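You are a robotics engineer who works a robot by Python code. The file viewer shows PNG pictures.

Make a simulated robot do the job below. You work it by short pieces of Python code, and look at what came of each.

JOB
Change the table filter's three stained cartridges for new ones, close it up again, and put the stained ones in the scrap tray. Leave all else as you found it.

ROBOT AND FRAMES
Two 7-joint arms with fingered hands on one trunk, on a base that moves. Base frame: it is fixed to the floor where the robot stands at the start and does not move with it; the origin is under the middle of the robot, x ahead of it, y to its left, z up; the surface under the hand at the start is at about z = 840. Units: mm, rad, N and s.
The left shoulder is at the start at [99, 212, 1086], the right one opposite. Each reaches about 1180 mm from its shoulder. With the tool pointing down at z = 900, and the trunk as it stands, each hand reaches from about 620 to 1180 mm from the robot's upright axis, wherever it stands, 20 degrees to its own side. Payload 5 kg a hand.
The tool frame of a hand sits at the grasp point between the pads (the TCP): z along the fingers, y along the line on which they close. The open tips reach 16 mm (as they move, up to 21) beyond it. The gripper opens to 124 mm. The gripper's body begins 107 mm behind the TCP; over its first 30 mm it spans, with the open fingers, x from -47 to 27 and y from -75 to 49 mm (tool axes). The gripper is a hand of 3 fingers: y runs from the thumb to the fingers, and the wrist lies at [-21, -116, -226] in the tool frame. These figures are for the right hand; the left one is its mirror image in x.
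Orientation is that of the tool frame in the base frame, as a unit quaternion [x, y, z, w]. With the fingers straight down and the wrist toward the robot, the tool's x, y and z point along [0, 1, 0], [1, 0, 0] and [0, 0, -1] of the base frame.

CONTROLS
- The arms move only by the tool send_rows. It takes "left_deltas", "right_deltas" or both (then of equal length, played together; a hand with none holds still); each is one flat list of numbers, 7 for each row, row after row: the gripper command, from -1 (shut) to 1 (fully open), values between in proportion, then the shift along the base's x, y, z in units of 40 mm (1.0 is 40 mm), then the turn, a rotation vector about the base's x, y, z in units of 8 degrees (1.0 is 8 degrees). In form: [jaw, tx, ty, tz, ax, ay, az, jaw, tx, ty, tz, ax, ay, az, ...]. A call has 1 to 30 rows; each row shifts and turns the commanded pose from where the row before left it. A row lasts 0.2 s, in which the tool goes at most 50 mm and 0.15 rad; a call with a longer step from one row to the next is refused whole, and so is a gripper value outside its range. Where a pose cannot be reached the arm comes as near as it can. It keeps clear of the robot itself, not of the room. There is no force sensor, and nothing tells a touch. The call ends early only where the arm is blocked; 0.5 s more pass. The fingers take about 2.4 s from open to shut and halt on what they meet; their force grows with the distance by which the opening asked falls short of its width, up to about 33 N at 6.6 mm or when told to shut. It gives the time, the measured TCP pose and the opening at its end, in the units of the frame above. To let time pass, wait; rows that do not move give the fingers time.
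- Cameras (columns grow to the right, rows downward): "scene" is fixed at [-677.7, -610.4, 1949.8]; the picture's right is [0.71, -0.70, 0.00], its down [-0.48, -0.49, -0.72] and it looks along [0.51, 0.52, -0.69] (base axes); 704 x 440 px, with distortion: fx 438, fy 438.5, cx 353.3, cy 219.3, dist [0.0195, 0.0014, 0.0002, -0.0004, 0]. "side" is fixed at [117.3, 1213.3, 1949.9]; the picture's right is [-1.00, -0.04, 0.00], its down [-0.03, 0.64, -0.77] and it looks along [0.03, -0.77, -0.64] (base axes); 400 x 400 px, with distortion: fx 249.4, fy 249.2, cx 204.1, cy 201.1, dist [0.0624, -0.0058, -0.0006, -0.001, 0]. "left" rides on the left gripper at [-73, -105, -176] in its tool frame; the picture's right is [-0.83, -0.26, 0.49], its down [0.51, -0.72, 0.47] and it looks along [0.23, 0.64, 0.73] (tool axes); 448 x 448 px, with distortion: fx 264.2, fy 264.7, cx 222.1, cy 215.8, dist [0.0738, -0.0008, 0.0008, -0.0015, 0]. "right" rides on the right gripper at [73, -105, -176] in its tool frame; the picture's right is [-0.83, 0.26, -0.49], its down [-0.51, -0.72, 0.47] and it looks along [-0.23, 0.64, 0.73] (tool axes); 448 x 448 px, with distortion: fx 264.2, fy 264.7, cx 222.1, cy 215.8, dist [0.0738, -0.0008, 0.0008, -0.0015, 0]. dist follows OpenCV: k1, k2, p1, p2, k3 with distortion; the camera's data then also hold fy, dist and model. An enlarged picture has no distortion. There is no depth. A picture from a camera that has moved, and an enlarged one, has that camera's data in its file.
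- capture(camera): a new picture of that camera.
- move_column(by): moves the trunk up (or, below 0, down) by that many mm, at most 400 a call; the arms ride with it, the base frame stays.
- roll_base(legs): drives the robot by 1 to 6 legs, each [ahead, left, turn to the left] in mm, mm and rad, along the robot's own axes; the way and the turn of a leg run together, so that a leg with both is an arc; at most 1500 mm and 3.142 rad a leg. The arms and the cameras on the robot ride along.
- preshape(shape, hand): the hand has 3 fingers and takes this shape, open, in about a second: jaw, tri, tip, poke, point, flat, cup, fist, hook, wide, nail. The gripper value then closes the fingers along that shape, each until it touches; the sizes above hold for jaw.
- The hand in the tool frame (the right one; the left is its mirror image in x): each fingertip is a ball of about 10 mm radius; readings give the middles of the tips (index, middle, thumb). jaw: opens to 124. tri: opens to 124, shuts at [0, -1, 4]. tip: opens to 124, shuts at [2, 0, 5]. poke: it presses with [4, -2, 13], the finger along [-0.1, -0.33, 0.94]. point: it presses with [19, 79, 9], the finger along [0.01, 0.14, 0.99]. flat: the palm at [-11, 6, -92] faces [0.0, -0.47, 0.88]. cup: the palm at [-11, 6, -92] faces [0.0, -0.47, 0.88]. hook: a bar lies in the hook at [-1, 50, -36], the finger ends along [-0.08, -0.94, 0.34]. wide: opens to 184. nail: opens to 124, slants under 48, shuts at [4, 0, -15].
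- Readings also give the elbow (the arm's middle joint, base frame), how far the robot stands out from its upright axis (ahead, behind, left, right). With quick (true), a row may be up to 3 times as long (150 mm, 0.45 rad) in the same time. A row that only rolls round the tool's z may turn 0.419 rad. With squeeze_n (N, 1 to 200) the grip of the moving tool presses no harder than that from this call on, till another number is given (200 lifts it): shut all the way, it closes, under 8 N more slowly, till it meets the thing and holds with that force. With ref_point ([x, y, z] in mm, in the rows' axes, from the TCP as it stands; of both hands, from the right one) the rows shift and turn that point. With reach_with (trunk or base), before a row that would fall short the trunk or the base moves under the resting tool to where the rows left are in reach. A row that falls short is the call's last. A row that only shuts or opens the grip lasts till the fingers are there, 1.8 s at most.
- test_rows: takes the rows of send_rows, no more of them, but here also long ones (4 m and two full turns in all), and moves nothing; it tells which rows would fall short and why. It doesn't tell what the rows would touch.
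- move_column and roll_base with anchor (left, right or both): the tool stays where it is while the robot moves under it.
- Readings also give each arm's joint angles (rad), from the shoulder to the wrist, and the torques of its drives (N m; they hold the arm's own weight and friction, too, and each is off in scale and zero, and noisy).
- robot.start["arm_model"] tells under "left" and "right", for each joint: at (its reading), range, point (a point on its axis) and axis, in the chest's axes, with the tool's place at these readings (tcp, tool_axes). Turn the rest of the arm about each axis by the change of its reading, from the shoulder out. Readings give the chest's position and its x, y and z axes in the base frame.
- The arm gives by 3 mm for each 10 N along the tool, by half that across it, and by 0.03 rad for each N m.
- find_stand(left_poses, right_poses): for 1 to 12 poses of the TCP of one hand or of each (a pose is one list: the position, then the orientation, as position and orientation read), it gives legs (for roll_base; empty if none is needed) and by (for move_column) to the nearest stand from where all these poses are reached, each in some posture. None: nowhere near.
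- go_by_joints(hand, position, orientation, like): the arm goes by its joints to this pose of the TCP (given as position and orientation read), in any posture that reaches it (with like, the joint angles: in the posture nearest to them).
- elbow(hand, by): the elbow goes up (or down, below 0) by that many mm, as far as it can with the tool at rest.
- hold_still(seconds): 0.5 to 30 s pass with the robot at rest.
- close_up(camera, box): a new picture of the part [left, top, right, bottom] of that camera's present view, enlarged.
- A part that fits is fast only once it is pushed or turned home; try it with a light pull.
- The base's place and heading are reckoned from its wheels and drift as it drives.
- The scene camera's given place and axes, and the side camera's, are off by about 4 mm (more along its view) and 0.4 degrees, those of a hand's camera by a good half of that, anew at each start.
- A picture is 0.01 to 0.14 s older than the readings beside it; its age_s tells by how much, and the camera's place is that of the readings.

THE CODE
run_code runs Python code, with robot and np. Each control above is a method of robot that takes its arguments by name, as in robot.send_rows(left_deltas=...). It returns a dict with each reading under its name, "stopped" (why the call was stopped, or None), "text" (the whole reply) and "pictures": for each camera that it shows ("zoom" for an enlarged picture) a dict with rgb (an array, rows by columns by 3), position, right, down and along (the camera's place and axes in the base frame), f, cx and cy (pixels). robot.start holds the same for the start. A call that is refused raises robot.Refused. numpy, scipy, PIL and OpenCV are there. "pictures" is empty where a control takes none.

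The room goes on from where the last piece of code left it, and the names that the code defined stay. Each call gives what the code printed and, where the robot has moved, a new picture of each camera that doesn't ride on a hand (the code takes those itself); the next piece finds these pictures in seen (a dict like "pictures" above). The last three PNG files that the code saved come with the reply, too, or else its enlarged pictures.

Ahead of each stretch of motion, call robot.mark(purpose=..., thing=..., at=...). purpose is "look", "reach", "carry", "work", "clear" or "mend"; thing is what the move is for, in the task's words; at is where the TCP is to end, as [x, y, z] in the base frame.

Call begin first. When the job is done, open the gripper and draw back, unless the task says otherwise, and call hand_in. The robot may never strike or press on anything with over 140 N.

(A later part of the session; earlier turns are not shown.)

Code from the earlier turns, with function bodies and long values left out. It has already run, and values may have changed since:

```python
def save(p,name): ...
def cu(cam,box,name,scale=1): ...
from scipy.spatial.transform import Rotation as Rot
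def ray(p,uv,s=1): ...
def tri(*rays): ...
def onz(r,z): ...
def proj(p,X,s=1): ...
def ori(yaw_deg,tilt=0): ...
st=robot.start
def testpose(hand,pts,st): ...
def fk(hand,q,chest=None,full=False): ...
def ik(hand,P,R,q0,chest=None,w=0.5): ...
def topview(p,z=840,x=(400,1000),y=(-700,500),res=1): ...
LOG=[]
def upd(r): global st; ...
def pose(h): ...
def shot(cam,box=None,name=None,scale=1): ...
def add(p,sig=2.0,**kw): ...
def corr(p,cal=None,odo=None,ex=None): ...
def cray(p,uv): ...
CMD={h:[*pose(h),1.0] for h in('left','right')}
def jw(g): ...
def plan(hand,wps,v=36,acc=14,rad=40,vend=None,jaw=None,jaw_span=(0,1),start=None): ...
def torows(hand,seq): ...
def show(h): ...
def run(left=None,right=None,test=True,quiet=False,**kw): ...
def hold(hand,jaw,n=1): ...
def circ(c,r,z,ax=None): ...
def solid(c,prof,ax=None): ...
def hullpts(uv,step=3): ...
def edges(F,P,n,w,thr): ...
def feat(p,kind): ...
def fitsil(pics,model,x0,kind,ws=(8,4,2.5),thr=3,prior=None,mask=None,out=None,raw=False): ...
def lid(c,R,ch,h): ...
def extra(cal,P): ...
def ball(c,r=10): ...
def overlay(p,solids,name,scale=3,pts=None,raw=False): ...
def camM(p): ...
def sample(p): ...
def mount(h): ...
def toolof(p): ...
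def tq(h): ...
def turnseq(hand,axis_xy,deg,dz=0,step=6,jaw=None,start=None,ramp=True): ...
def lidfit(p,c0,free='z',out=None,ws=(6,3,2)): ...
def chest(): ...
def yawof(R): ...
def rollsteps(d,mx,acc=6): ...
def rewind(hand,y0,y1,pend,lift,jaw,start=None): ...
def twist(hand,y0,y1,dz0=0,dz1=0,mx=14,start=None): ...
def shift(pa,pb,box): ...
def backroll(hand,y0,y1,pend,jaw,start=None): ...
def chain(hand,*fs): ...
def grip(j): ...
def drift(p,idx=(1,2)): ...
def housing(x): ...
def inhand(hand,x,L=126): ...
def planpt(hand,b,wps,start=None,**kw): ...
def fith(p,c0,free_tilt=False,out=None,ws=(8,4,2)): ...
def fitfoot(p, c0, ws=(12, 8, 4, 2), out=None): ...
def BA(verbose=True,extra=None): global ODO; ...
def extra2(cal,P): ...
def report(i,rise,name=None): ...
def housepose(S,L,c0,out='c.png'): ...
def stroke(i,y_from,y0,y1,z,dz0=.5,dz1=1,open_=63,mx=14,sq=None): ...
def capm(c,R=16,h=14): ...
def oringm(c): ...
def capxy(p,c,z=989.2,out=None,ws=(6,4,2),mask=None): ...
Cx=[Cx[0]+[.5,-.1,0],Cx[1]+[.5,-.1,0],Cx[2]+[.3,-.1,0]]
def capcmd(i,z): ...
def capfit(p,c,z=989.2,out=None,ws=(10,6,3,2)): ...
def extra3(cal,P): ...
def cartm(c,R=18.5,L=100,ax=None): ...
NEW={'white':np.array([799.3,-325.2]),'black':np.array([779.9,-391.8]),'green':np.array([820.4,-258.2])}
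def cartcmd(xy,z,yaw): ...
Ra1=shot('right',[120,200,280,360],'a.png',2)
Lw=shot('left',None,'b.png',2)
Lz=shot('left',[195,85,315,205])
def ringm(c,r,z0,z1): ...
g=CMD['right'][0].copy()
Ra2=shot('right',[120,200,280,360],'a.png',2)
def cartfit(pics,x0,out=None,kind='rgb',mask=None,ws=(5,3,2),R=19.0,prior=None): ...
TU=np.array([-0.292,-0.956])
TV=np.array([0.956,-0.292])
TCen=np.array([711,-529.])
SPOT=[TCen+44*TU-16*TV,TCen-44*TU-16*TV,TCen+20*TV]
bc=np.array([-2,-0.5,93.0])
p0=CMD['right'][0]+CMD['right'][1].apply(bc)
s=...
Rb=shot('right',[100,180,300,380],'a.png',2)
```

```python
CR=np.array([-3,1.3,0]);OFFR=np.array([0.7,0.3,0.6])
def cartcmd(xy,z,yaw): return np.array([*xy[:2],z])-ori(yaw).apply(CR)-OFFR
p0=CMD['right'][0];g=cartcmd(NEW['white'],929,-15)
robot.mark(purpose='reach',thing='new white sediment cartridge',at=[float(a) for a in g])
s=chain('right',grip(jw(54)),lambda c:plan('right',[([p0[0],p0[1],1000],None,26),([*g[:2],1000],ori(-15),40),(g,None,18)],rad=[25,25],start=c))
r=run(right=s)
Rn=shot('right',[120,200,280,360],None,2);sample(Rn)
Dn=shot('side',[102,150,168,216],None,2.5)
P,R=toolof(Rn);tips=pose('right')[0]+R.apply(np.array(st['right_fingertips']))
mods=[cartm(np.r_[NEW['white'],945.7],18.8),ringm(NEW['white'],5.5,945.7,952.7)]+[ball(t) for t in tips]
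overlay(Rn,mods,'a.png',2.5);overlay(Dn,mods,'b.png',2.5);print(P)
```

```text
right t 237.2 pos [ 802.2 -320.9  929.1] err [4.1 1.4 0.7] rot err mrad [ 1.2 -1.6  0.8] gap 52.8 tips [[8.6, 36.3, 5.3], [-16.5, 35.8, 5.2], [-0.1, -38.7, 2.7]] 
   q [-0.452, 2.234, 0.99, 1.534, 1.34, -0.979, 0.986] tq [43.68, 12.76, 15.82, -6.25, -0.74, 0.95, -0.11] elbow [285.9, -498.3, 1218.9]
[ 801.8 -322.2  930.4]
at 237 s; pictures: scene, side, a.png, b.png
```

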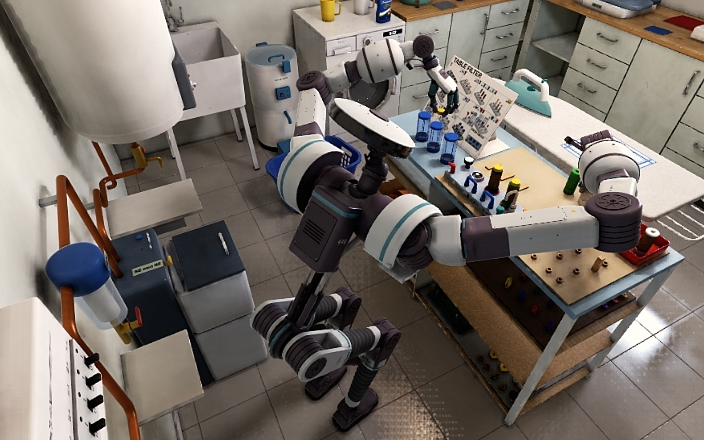

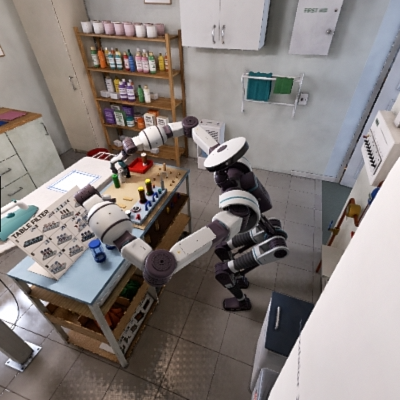

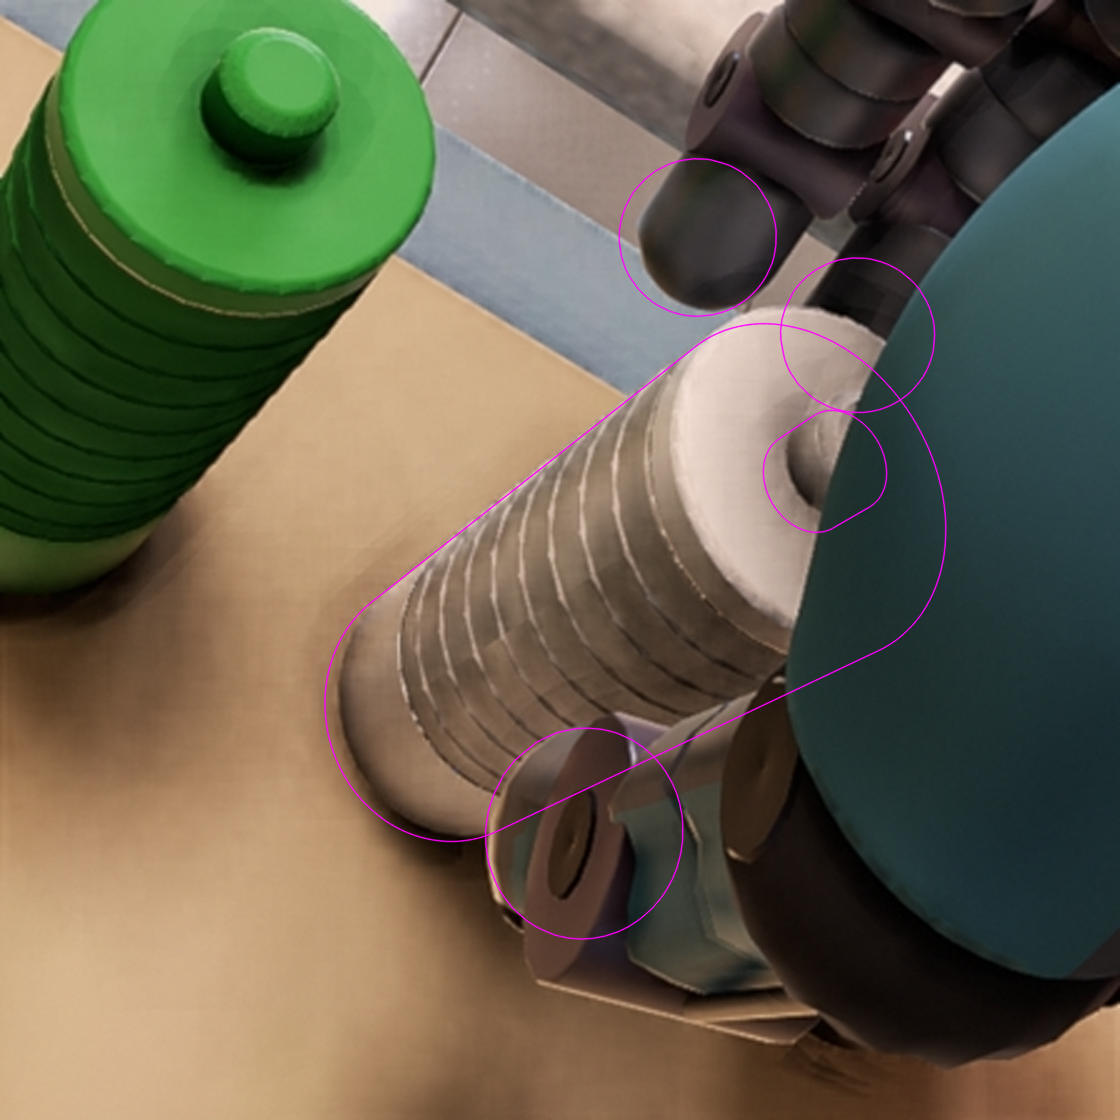

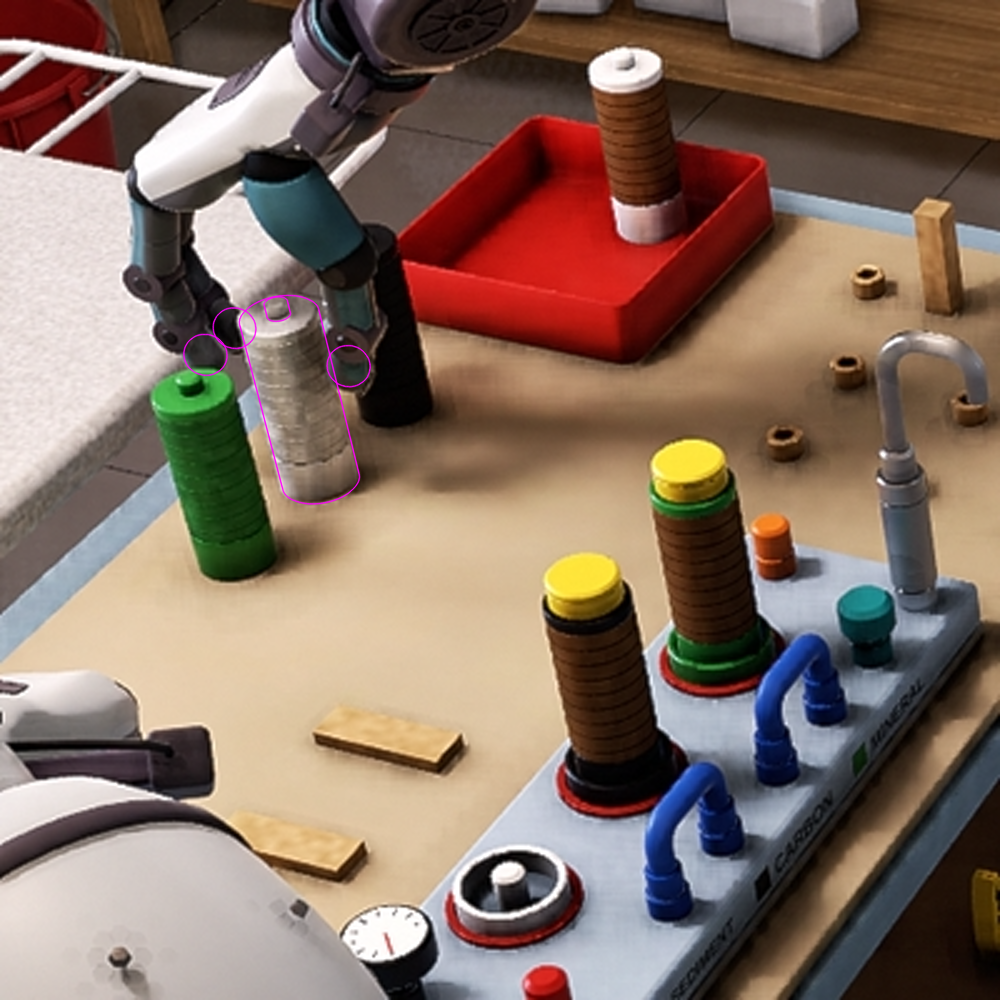

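```python
def thumbmask(p):
    # outline points of a held cartridge that the thumb does not hide (right hand camera)
    def m(i,j,P,n):
        q=pics_[i]
        if q['cam']!='right': return np.ones(len(P),bool)
        u=(P[:,0]-q['cx'])/q['f'];v=(P[:,1]-q['cy'])/q['f']
        return (n@[-.6,-.8]>.2)&(u<0.07)|((n@[-.9,.4]>.3)&(u<-.12))
    return m
def cfit(pics,x0,fixz=False,fixtilt=False,out=None,ws=(7,4,2)):
    global pics_;pics_=pics;x0=np.array(x0,float)
    pr=lambda x:np.r_[x[3:5]/(0.05 if fixtilt else 60),(x[2]-x0[2])/(0.01 if fixz else 10)]
    return cartfit(pics,x0,out=out,mask=thumbmask(pics),ws=ws,prior=pr,R=18.8)
for fz in (True,False):
    x,m=cfit([Rn],[*NEW['white'],945.7,0,0],fixz=fz,fixtilt=True,out='a.png');print(x,round(m,2),R.inv().apply(x[:3]-P))
x,m=cfit([Ra1],[*Cx[0][:2],976,0,0],fixz=False,fixtilt=True);P1,R1_=toolof(Ra1);print(x,R1_.inv().apply(x[:3]-P1))
```

```text
[ 800.7 -326.9  945.7    0.     0. ] 0.42 [ -4.8   0.1 -15.3]
[ 799.3 -325.3  950.8    0.    -0. ] 0.32 [ -3.6  -1.6 -20.4]
[608.9  21.9 976.3  -0.    0. ] [ -3.4   1.7 -16.6]
at 237 s; pictures: a.png
```

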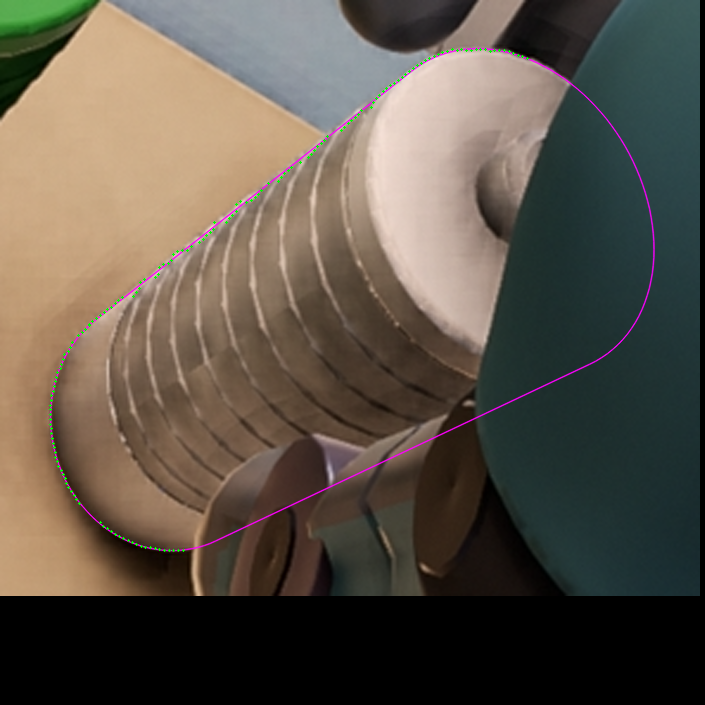

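```python
g=CMD['right'][0]+ori(-15).apply([-1.0,-2.6,0])
r=run(right=[(g,ori(-15),jw(46)),(g,ori(-15),-1)],squeeze_n=22)
Rn2=shot('right',[120,200,280,360],None,2);sample(Rn2)
bn=np.array([-2.6,0,83.0])
p0=CMD['right'][0]+CMD['right'][1].apply(bn);c=Cx[0][:2]-OFFR[:2]
s=planpt('right',bn,[([*p0[:2],885],None,18),([700,-280,925],None,34),([690,-10,930],ori(-3),42),([*c,930],ori(0),28),([*c,904],None,12)],rad=[22,60,55,14])
print(len(s),np.array([p+R.apply(bn) for p,R,j in s]))
robot.mark(purpose='carry',thing='new white sediment cartridge',at=[float(Cx[0][0]),float(Cx[0][1]),959.0])
r=run(right=s)
Rh=shot('right',[120,200,280,360],'a.png',2);sample(Rh)
Lh=shot('left',[200,75,310,190],'b.png',2.5)
Sh=shot('scene',[460,135,520,195],'c.png',2)
```

```text
right t 238.9 pos [ 798.2 -322.   929.1] err [2.8 0.6 0.7] rot err mrad [ 1.2 -1.6  0.8] gap 29.4 tips [[7.7, 22.2, 5.4], [-16.3, 23.4, 3.9], [0.0, -26.6, 3.7]] 
   q [-0.449, 2.229, 0.986, 1.546, 1.335, -0.981, 0.993] tq [43.23, 13.09, 15.79, -6.52, -0.8, 0.8, -0.12] elbow [285.2, -500.1, 1217.7]
20 [[ 794.7 -325.1  851.8]
 [ 794.4 -324.9  868. ]
 [ 789.8 -322.8  881.8]
 [ 774.  -315.2  893.7]
 [ 746.7 -302.2  905.3]
 [ 723.3 -286.3  915.2]
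 [ 707.2 -264.2  922. ]
 [ 698.3 -230.1  925.9]
 [ 696.7 -190.1  926.7]
 [ 695.2 -150.   927.4]
 [ 693.7 -109.9  928.2]
 [ 692.2  -69.8  928.9]
 [ 687.9  -32.6  929.6]
 [ 675.2  -11.2  929.9]
 [ 656.2    2.7  930. ]
 [ 631.6   12.6  930. ]
 [ 612.4   20.   928.3]
 [ 607.5   21.9  921.2]
 [ 607.    22.1  910.3]
 [ 607.    22.1  904. ]]
right t 243.3 pos [608.  26. 989.] err [1.  1.3 2. ] rot err mrad [2.8 2.8 4.2] gap 27.1 tips [[10.2, 21.1, 4.8], [-16.3, 23.4, 3.9], [1.2, -26.8, 2.7]] 
   q [-0.309, 2.506, 1.129, 2.066, 1.335, -1.182, 1.48] tq [40.04, 3.71, 14.27, -8.72, -1.06, 0.4, -0.16] elbow [332.3, -397.4, 1313.2]
at 243 s; pictures: scene, side, a.png, b.png, c.png
```

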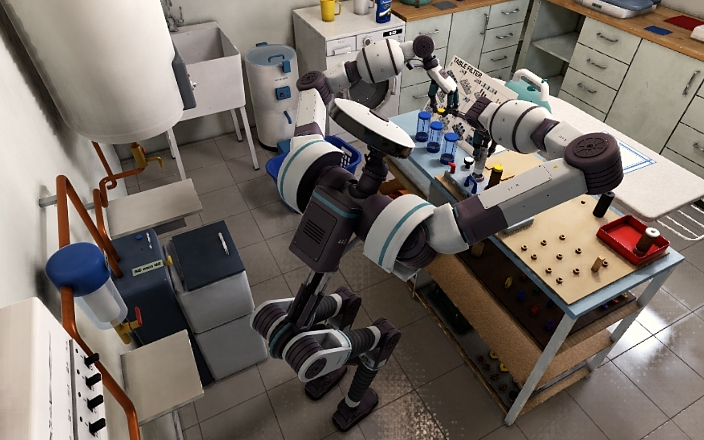

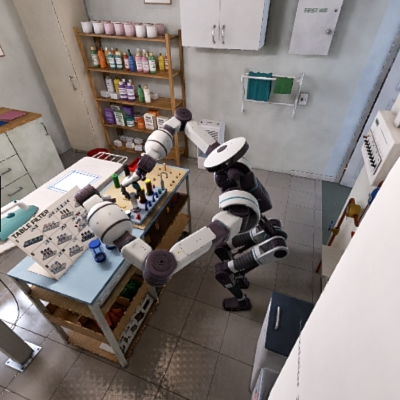

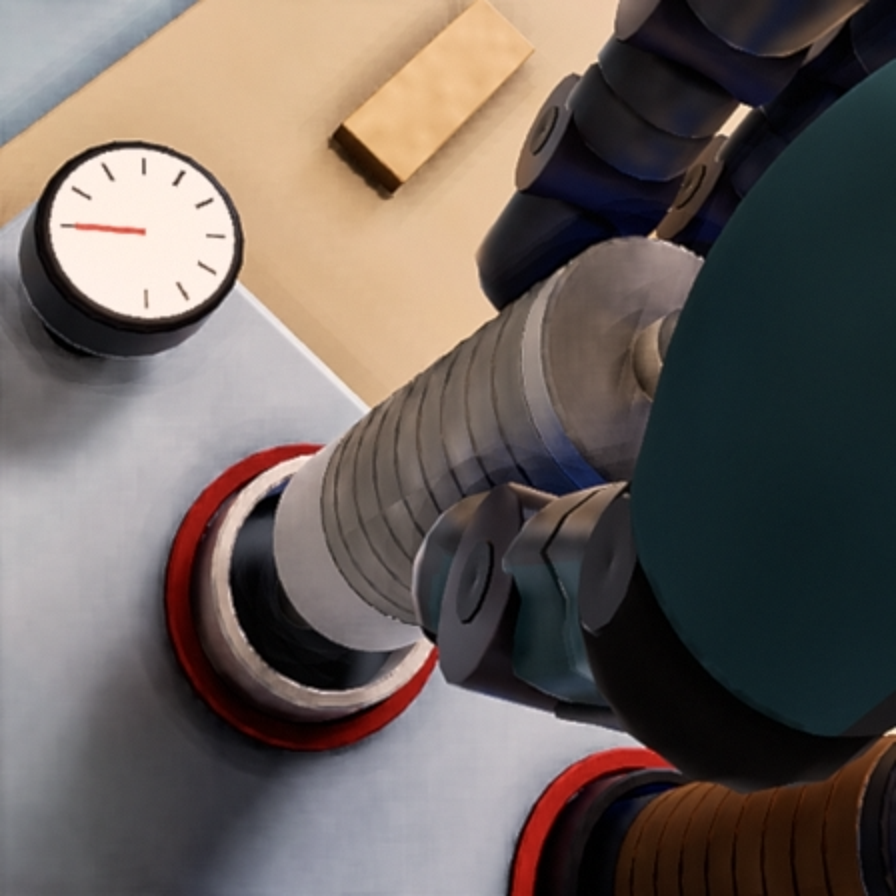

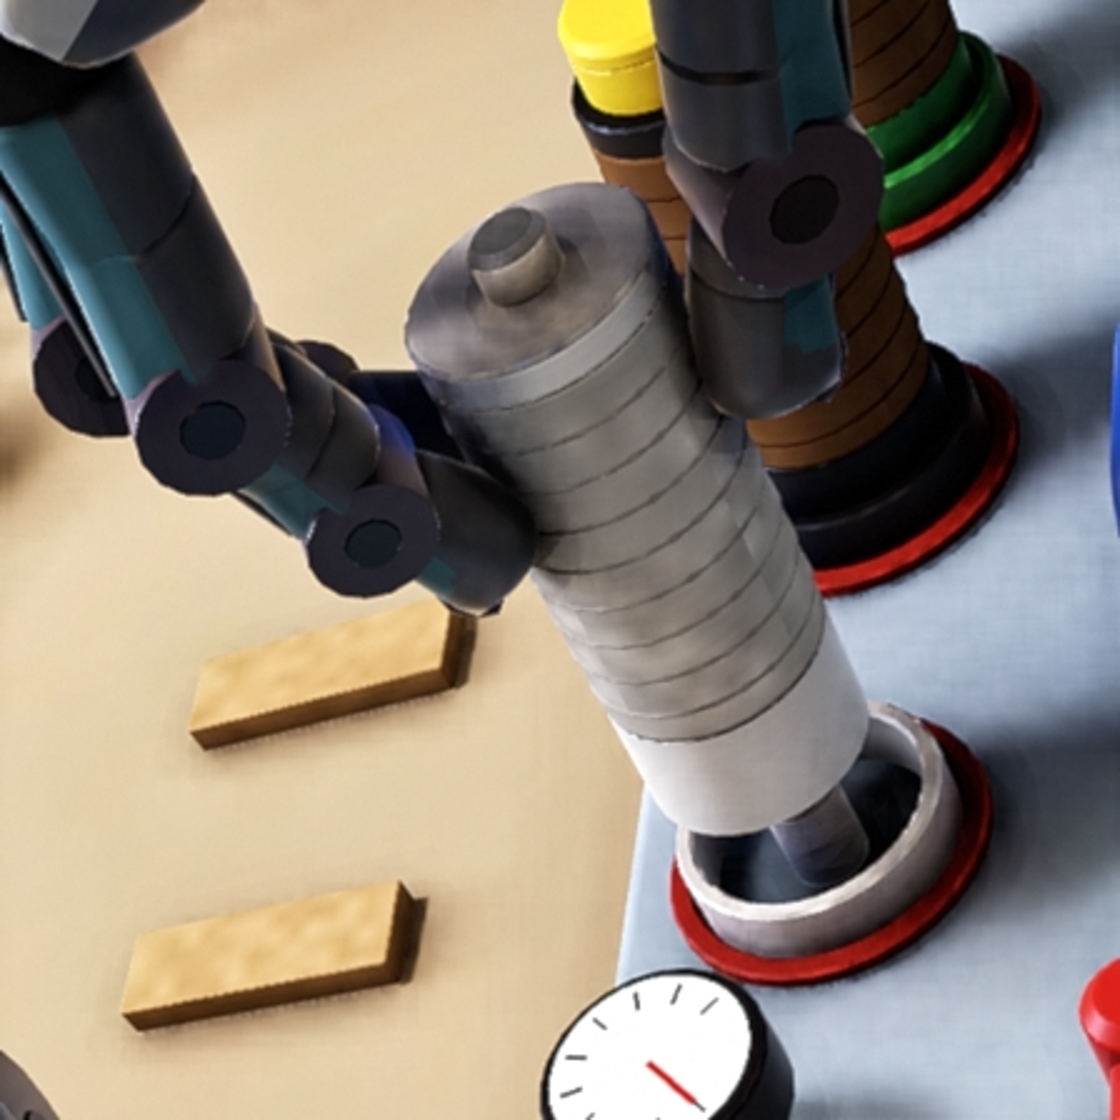

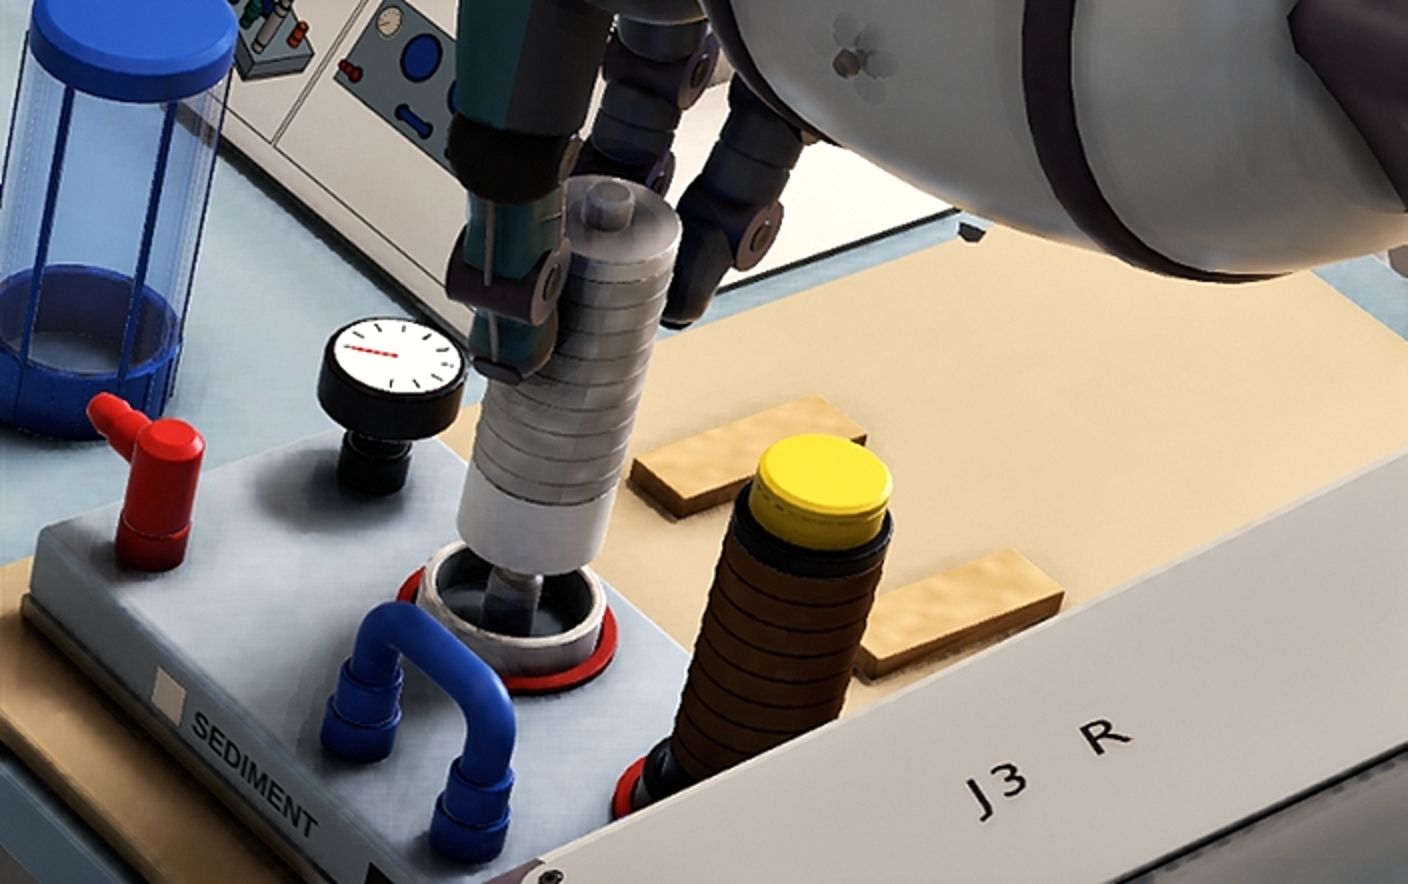

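```python
def ringfit(p,c,out=None,ws=(6,3,2)):
    q=corr(p);up=proj(q,np.r_[c[:2],900])[0]-proj(q,np.r_[c[:2],877])[0];up/=np.linalg.norm(up)
    x,m,n=fitsil([p],lambda x,_:[ringm(x,28.3,876.5,879)],c[:2],'red',ws=ws,thr=4,mask=lambda i,j,P,n:n@up<0.35,out=out);return x
def tied(p,c,**k):
    x=ringfit(p,c,**k);q=corr(p);q['position']=q['position']+np.r_[c[:2]-x,0];print(p['cam'],'ring seen off by',x-c[:2]);return q
def cfit2(Q,x0,out=None,ws=(6,4,2),R=18.8):
    global pics_;pics_=Q
    x,m,n=fitsil(Q,lambda x,_:[cartm(x[:3],R,100,x[3:5]/1000)],x0,'rgb',ws=ws,out=out,mask=thumbmask(Q),prior=lambda x:x[3:5]/60,raw=True)
    B=x[:3]+Rot.from_rotvec([x[3]/1000,x[4]/1000,0]).apply([0,0,-100]);print('top',x[:3],'tilt',x[3:5],'bottom',B,'res',round(m,2));return x,B
Q=[tied(p,Cx[0],out=o) for p,o in((Rh,None),(Lh,'b.png'),(Sh,None))]
x,B=cfit2(Q,[608,22.5,1006,0,0],out='a.png');print(B[:2]-Cx[0][:2])
# the same fit on the seated old cartridge, as a reference
Q0=[tied(p,Cx[0]) for p in(Ra1,Lz,shot and LOG[[i for i,p in enumerate(LOG) if p is Lw][0]+1])]
x0,B0=cfit2(Q0,[*Cx[0][:2],976,0,0]);print(B0[:2]-Cx[0][:2])
```

```text
right ring seen off by [1.2 0.4]
left ring seen off by [-0.1  0.2]
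scene ring seen off by [1. 0.]
top [ 607.6   23.1 1006.9] tilt [ -2.8 -22.9] bottom [609.9  22.8 906.9] res 0.52
[2.2 0.4]
right ring seen off by [-0.1  0.3]
left ring seen off by [-0.2  0. ]
scene ring seen off by [0.8 0.2]
top [608.5  21.9 975.5] tilt [3.4 7.4] bottom [607.7  22.3 875.5] res 0.44
[ 0.1 -0.2]
at 243 s; pictures: b.png, a.png
```

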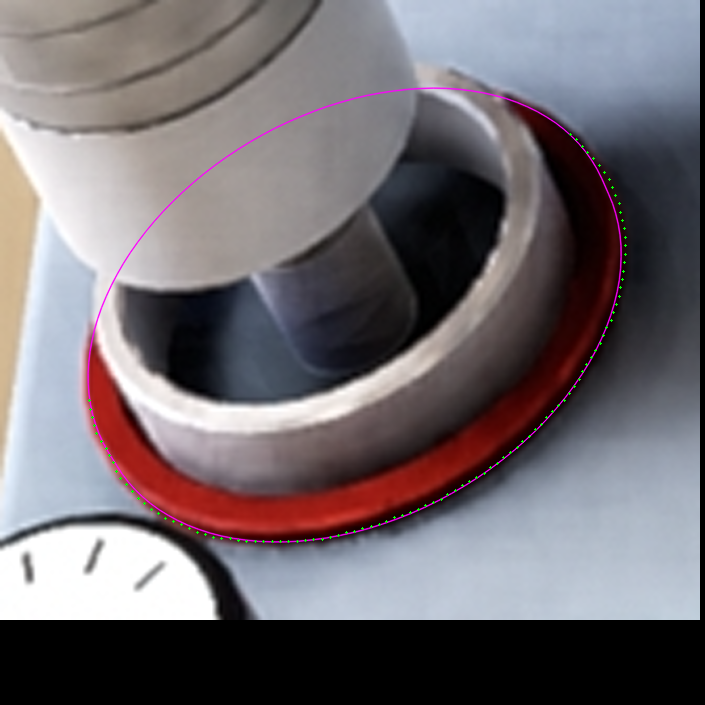

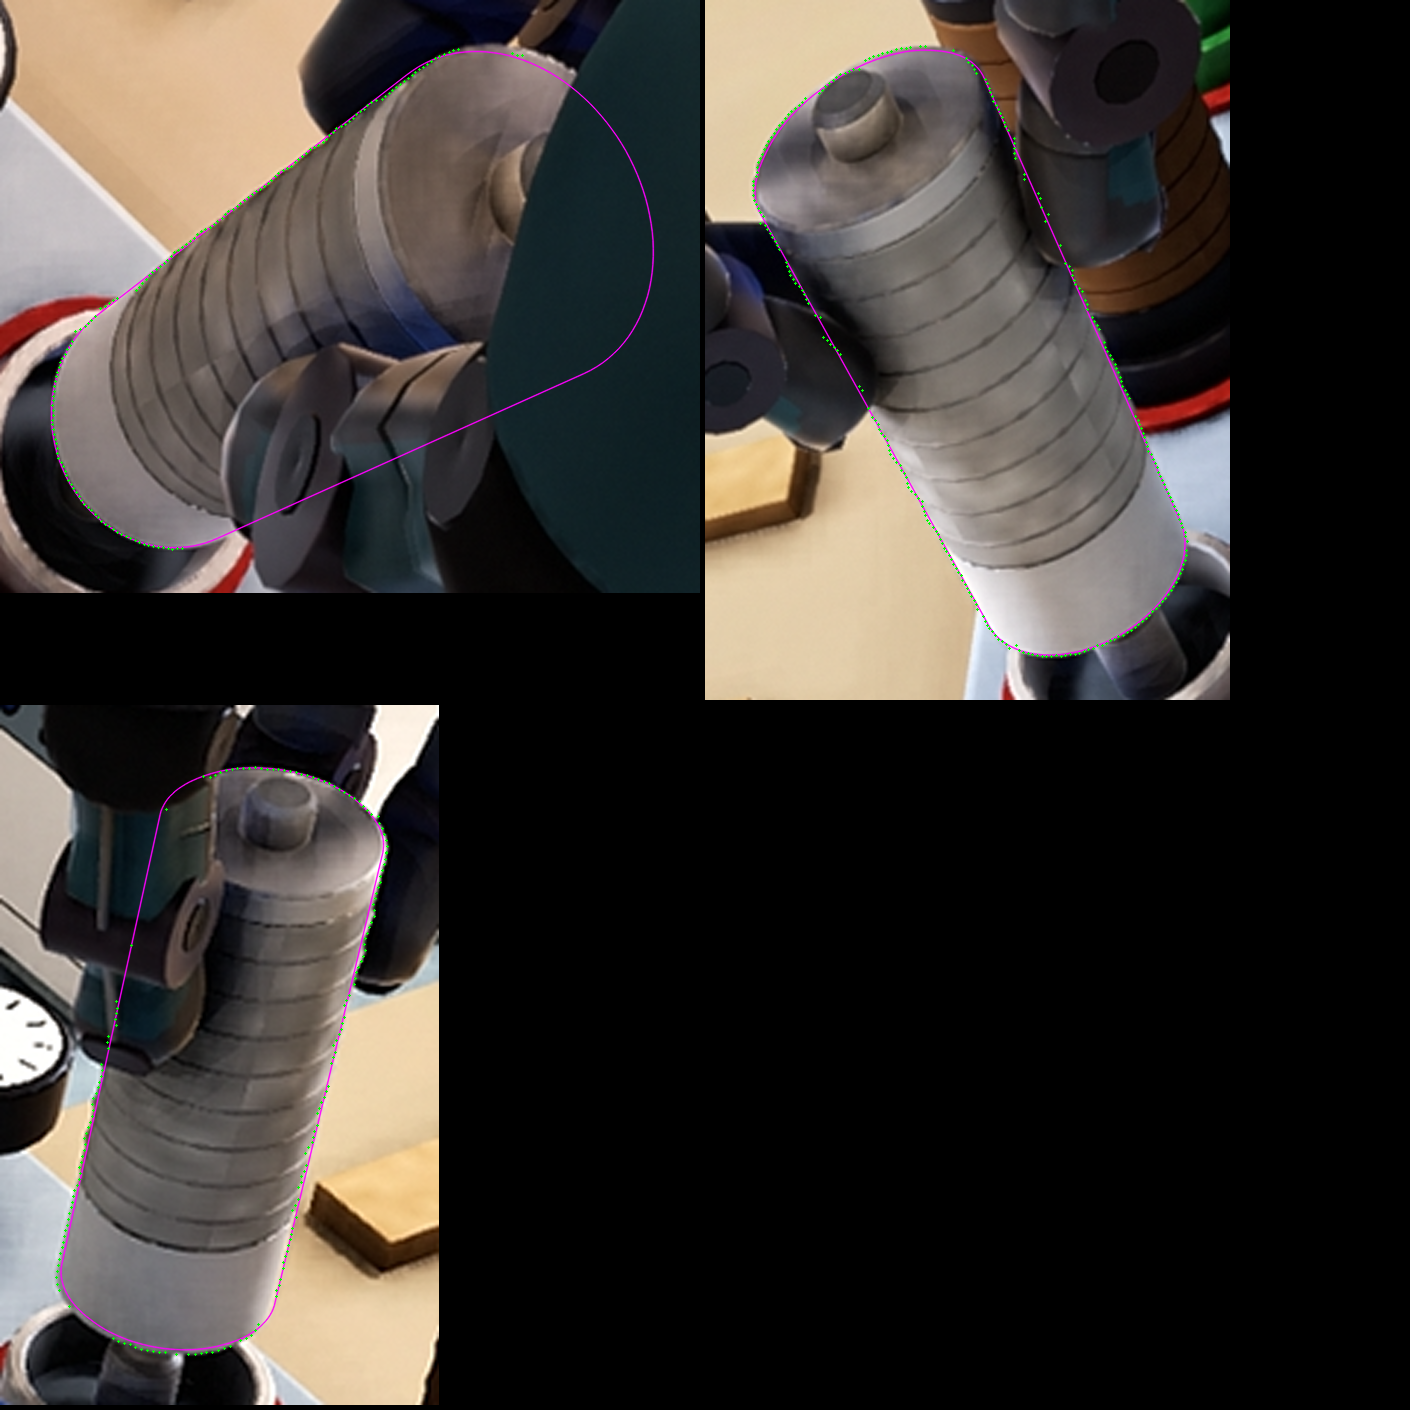

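```python
def align(hand,B,tilt,target,z):
    """commanded pose that takes the part's point B (as measured) upright to target xy, height z"""
    p,R,j=CMD[hand];dR=Rot.from_rotvec([-tilt[0]/1000,-tilt[1]/1000,0])
    return np.r_[target[:2],z]+dR.apply(p-B),dR*R
def zerr(h):
    return (pose(h)[0]-CMD[h][0])
e0=zerr('right')
pa,Ra_=align('right',B,[-4,-26],Cx[0][:2]+[0,-.2],902)
robot.mark(purpose='work',thing='new white sediment cartridge',at=[float(a) for a in pa-[0,0,26]])
r=run(right=plan('right',[(pa,Ra_,6),(pa-[0,0,17],None,6)],acc=4,rad=[2]))
print(zerr('right')-e0)
if abs(zerr('right')[2]-e0[2])<4:
    r=run(right=plan('right',[(pa-[0,0,26.5+6],None,5)],acc=4))
    print(zerr('right')-e0)
Rh=shot('right',[120,200,280,360],'a.png',2)
Lh=shot('left',[200,75,310,190],'b.png',2.5)
Sh=shot('scene',[460,135,520,195],None,2)
Q=[tied(p,Cx[0]) for p in (Rh,Lh,Sh)]
x,B=cfit2(Q,[*Cx[0][:2],976,0,0],out='c.png');print(B[:2]-Cx[0][:2])
```

```text
right t 244.9 pos [606.9  24.5 965.7] err [0.1 0.7 0.6] rot err mrad [ 0.3 -2.   5.6] gap 26.9 tips [[8.1, 21.1, 4.3], [-14.6, 22.6, 3.6], [0.5, -26.4, 3.0]] 
   q [-0.351, 2.506, 1.122, 2.07, 1.309, -1.175, 1.494] tq [39.69, 5.4, 13.93, -8.05, -1.04, 0.42, -0.2] elbow [342.1, -399.8, 1300.2]
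[-1.  -0.6 -1.4]
right t 246.2 pos [606.4  24.8 957.4] err [-0.4  1.   7.8] rot err mrad [ 1.7 -9.  -0. ] gap 27.5 tips [[8.1, 21.1, 4.3], [-14.6, 22.6, 3.6], [1.4, -25.3, 2.9]] 
   q [-0.36, 2.508, 1.112, 2.073, 1.288, -1.164, 1.51] tq [30.47, 6.62, 6.7, -4.55, 0.14, -0.02, -0.28] elbow [345.8, -396.8, 1293.5]
[-1.5 -0.3  5.8]
right ring seen off by [-0.3 -0.6]
left ring seen off by [1.  0.1]
scene ring seen off by [0.6 0.1]
top [607.7  22.2 975.9] tilt [-12.3   3.7] bottom [607.3  21.  875.9] res 0.56
[-0.3 -1.4]
at 246 s; pictures: scene, side, a.png, b.png, c.png
```

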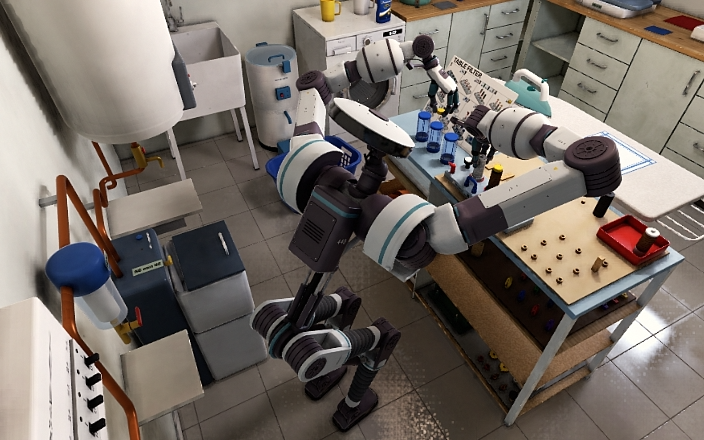

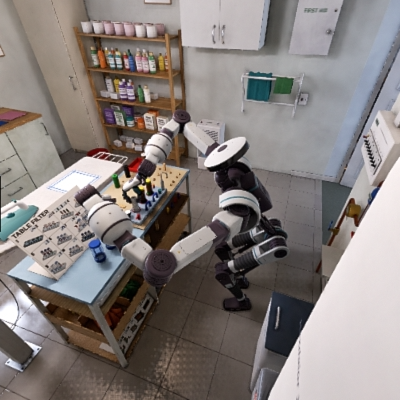

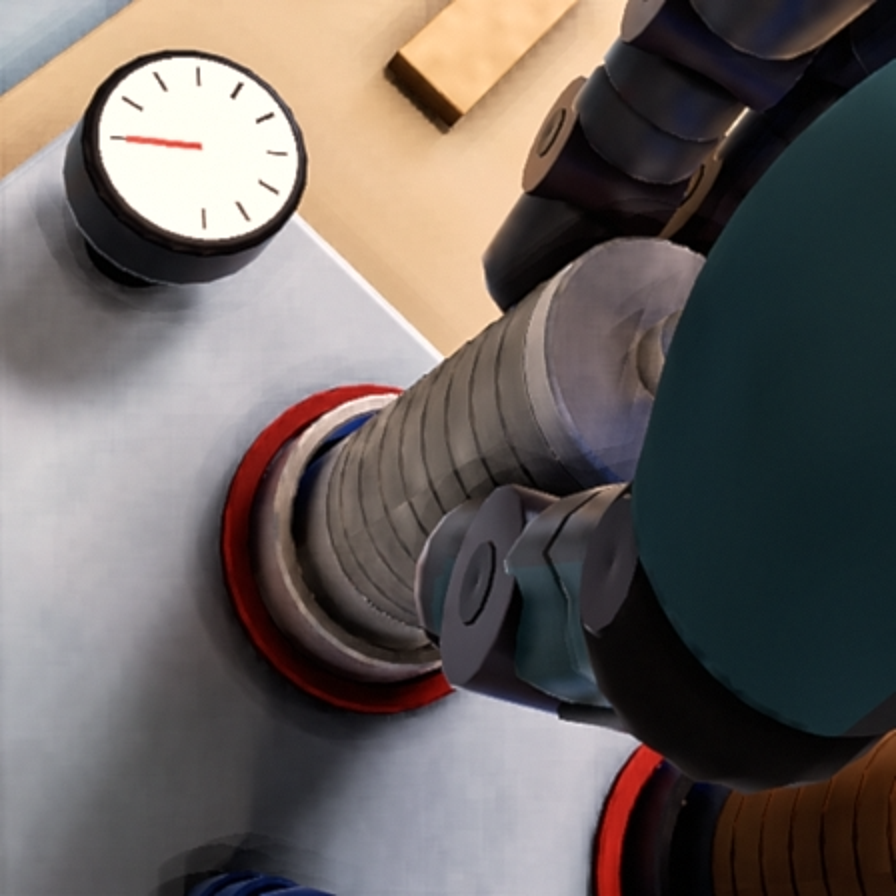

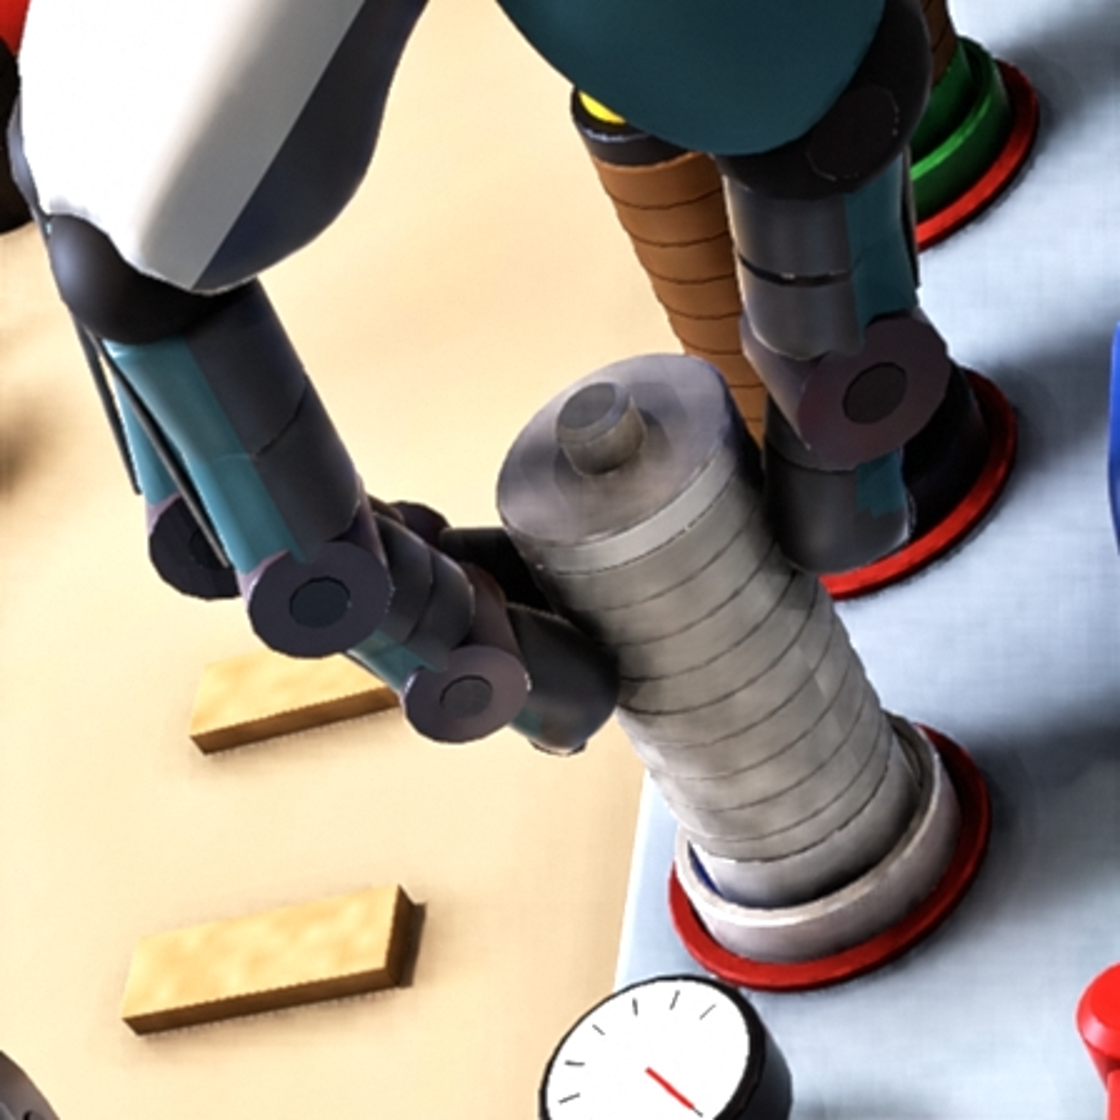

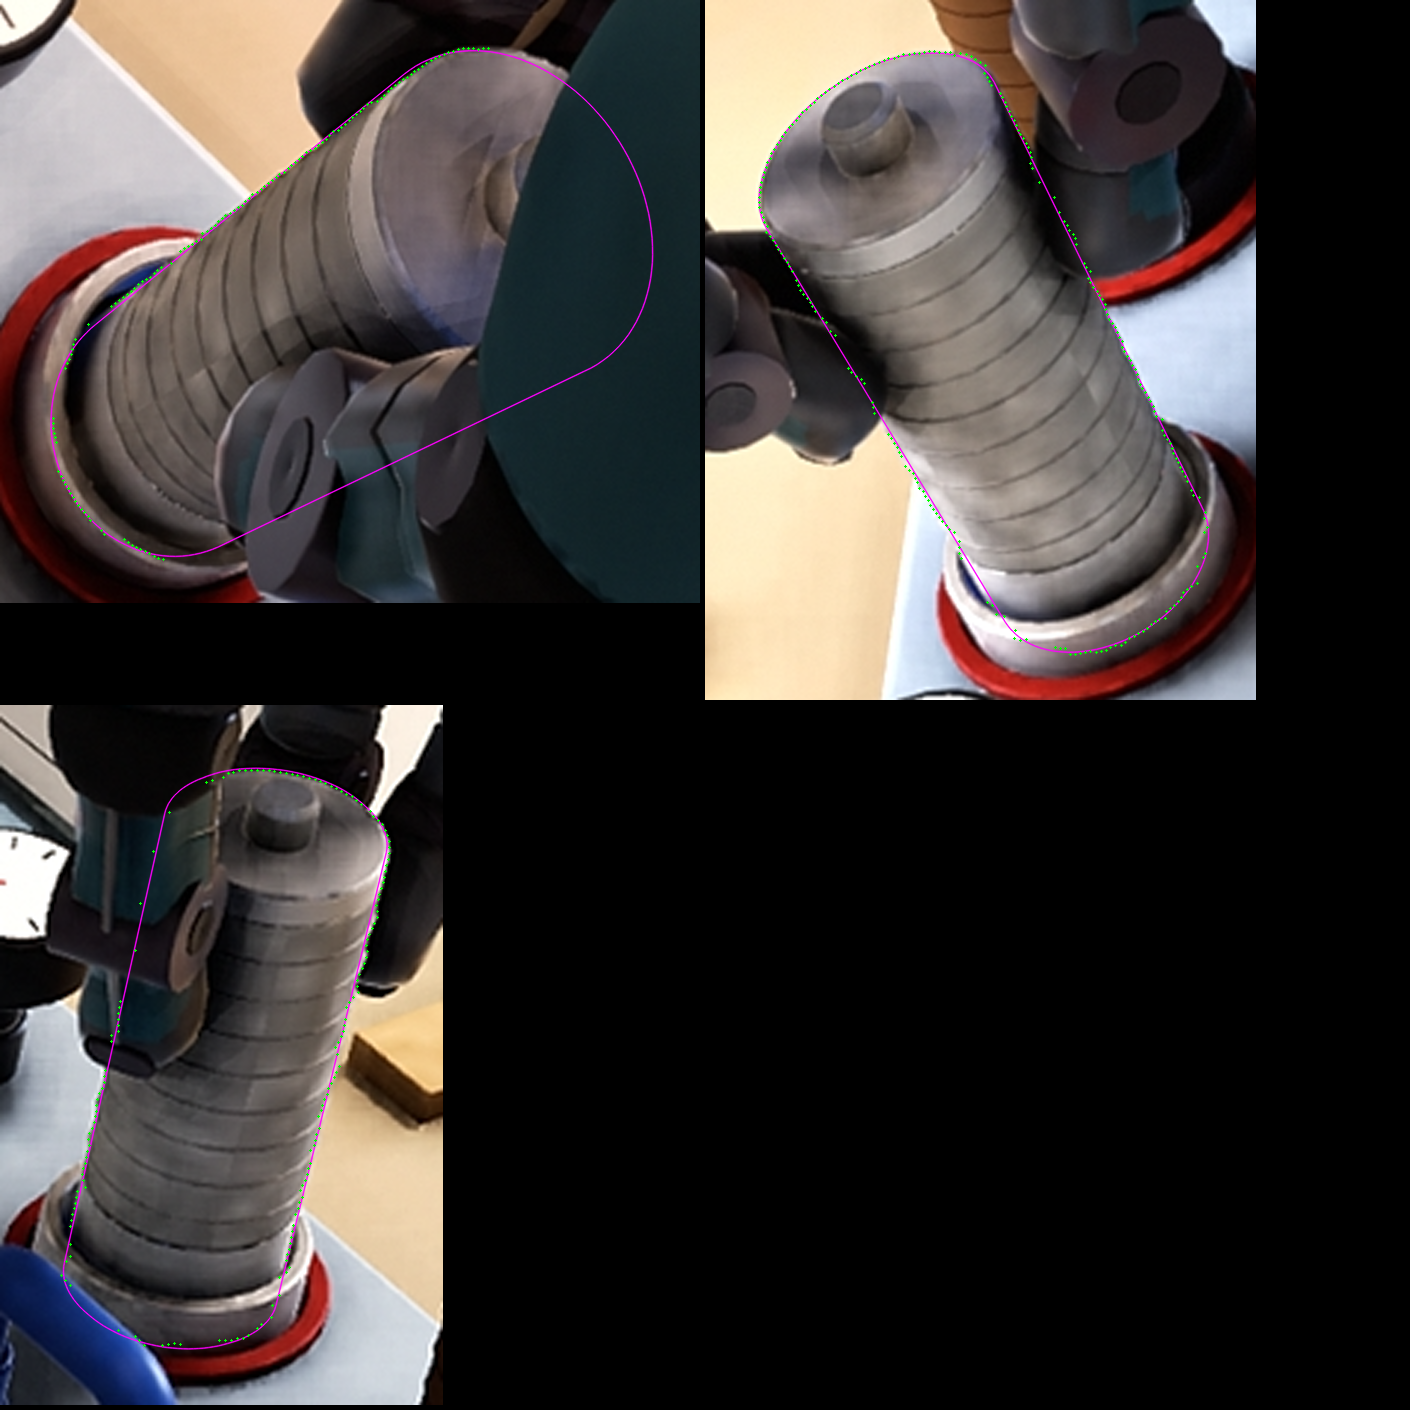

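```python
def topz(pics,c,z0=976):
    """height of a seated cartridge's top from its far rim, cameras tied to the seal ring"""
    out=[]
    for q in pics:
        up=proj(q,np.r_[c[:2],1000])[0]-proj(q,np.r_[c[:2],976])[0];up/=np.linalg.norm(up)
        x,m,n=fitsil([q],lambda x,_:[cartm([c[0],c[1],x[0]],18.8)],[z0],'rgb',ws=(8,4,2),mask=lambda i,j,P,n:n@up>.75,raw=True);out.append(round(x[0],2))
    return out
print('pressed',topz(Q[1:],Cx[0]),'old',topz(Q0[1:],Cx[0]))
g=CMD['right'][0]
r=run(right=plan('right',[(np.r_[g[:2],959.8],None)],v=4,acc=3))
Lh2=shot('left',[200,75,310,190],'b.png',2.5);Sh2=shot('scene',[460,135,520,195],None,2)
print('pulled',topz([tied(p,Cx[0]) for p in (Lh2,Sh2)],Cx[0]))
```

```text
pressed [np.float64(976.25), np.float64(975.33)] old [np.float64(975.79), np.float64(975.73)]
right t 247.5 pos [606.6  23.7 960.5] err [-0.2 -0.1  0.7] rot err mrad [ 0.3 -4.8  2.8] gap 27.4 tips [[8.1, 21.1, 4.3], [-14.6, 22.6, 3.6], [-0.1, -27.1, 2.9]] 
   q [-0.353, 2.508, 1.112, 2.072, 1.299, -1.166, 1.503] tq [40.9, 3.86, 13.9, -8.29, -0.9, 0.22, -0.17] elbow [341.4, -398.2, 1296.9]
left ring seen off by [-1.  -0.3]
scene ring seen off by [0.8 0.1]
pulled [np.float64(979.18), np.float64(976.45)]
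at 247 s; pictures: scene, side, b.png
```

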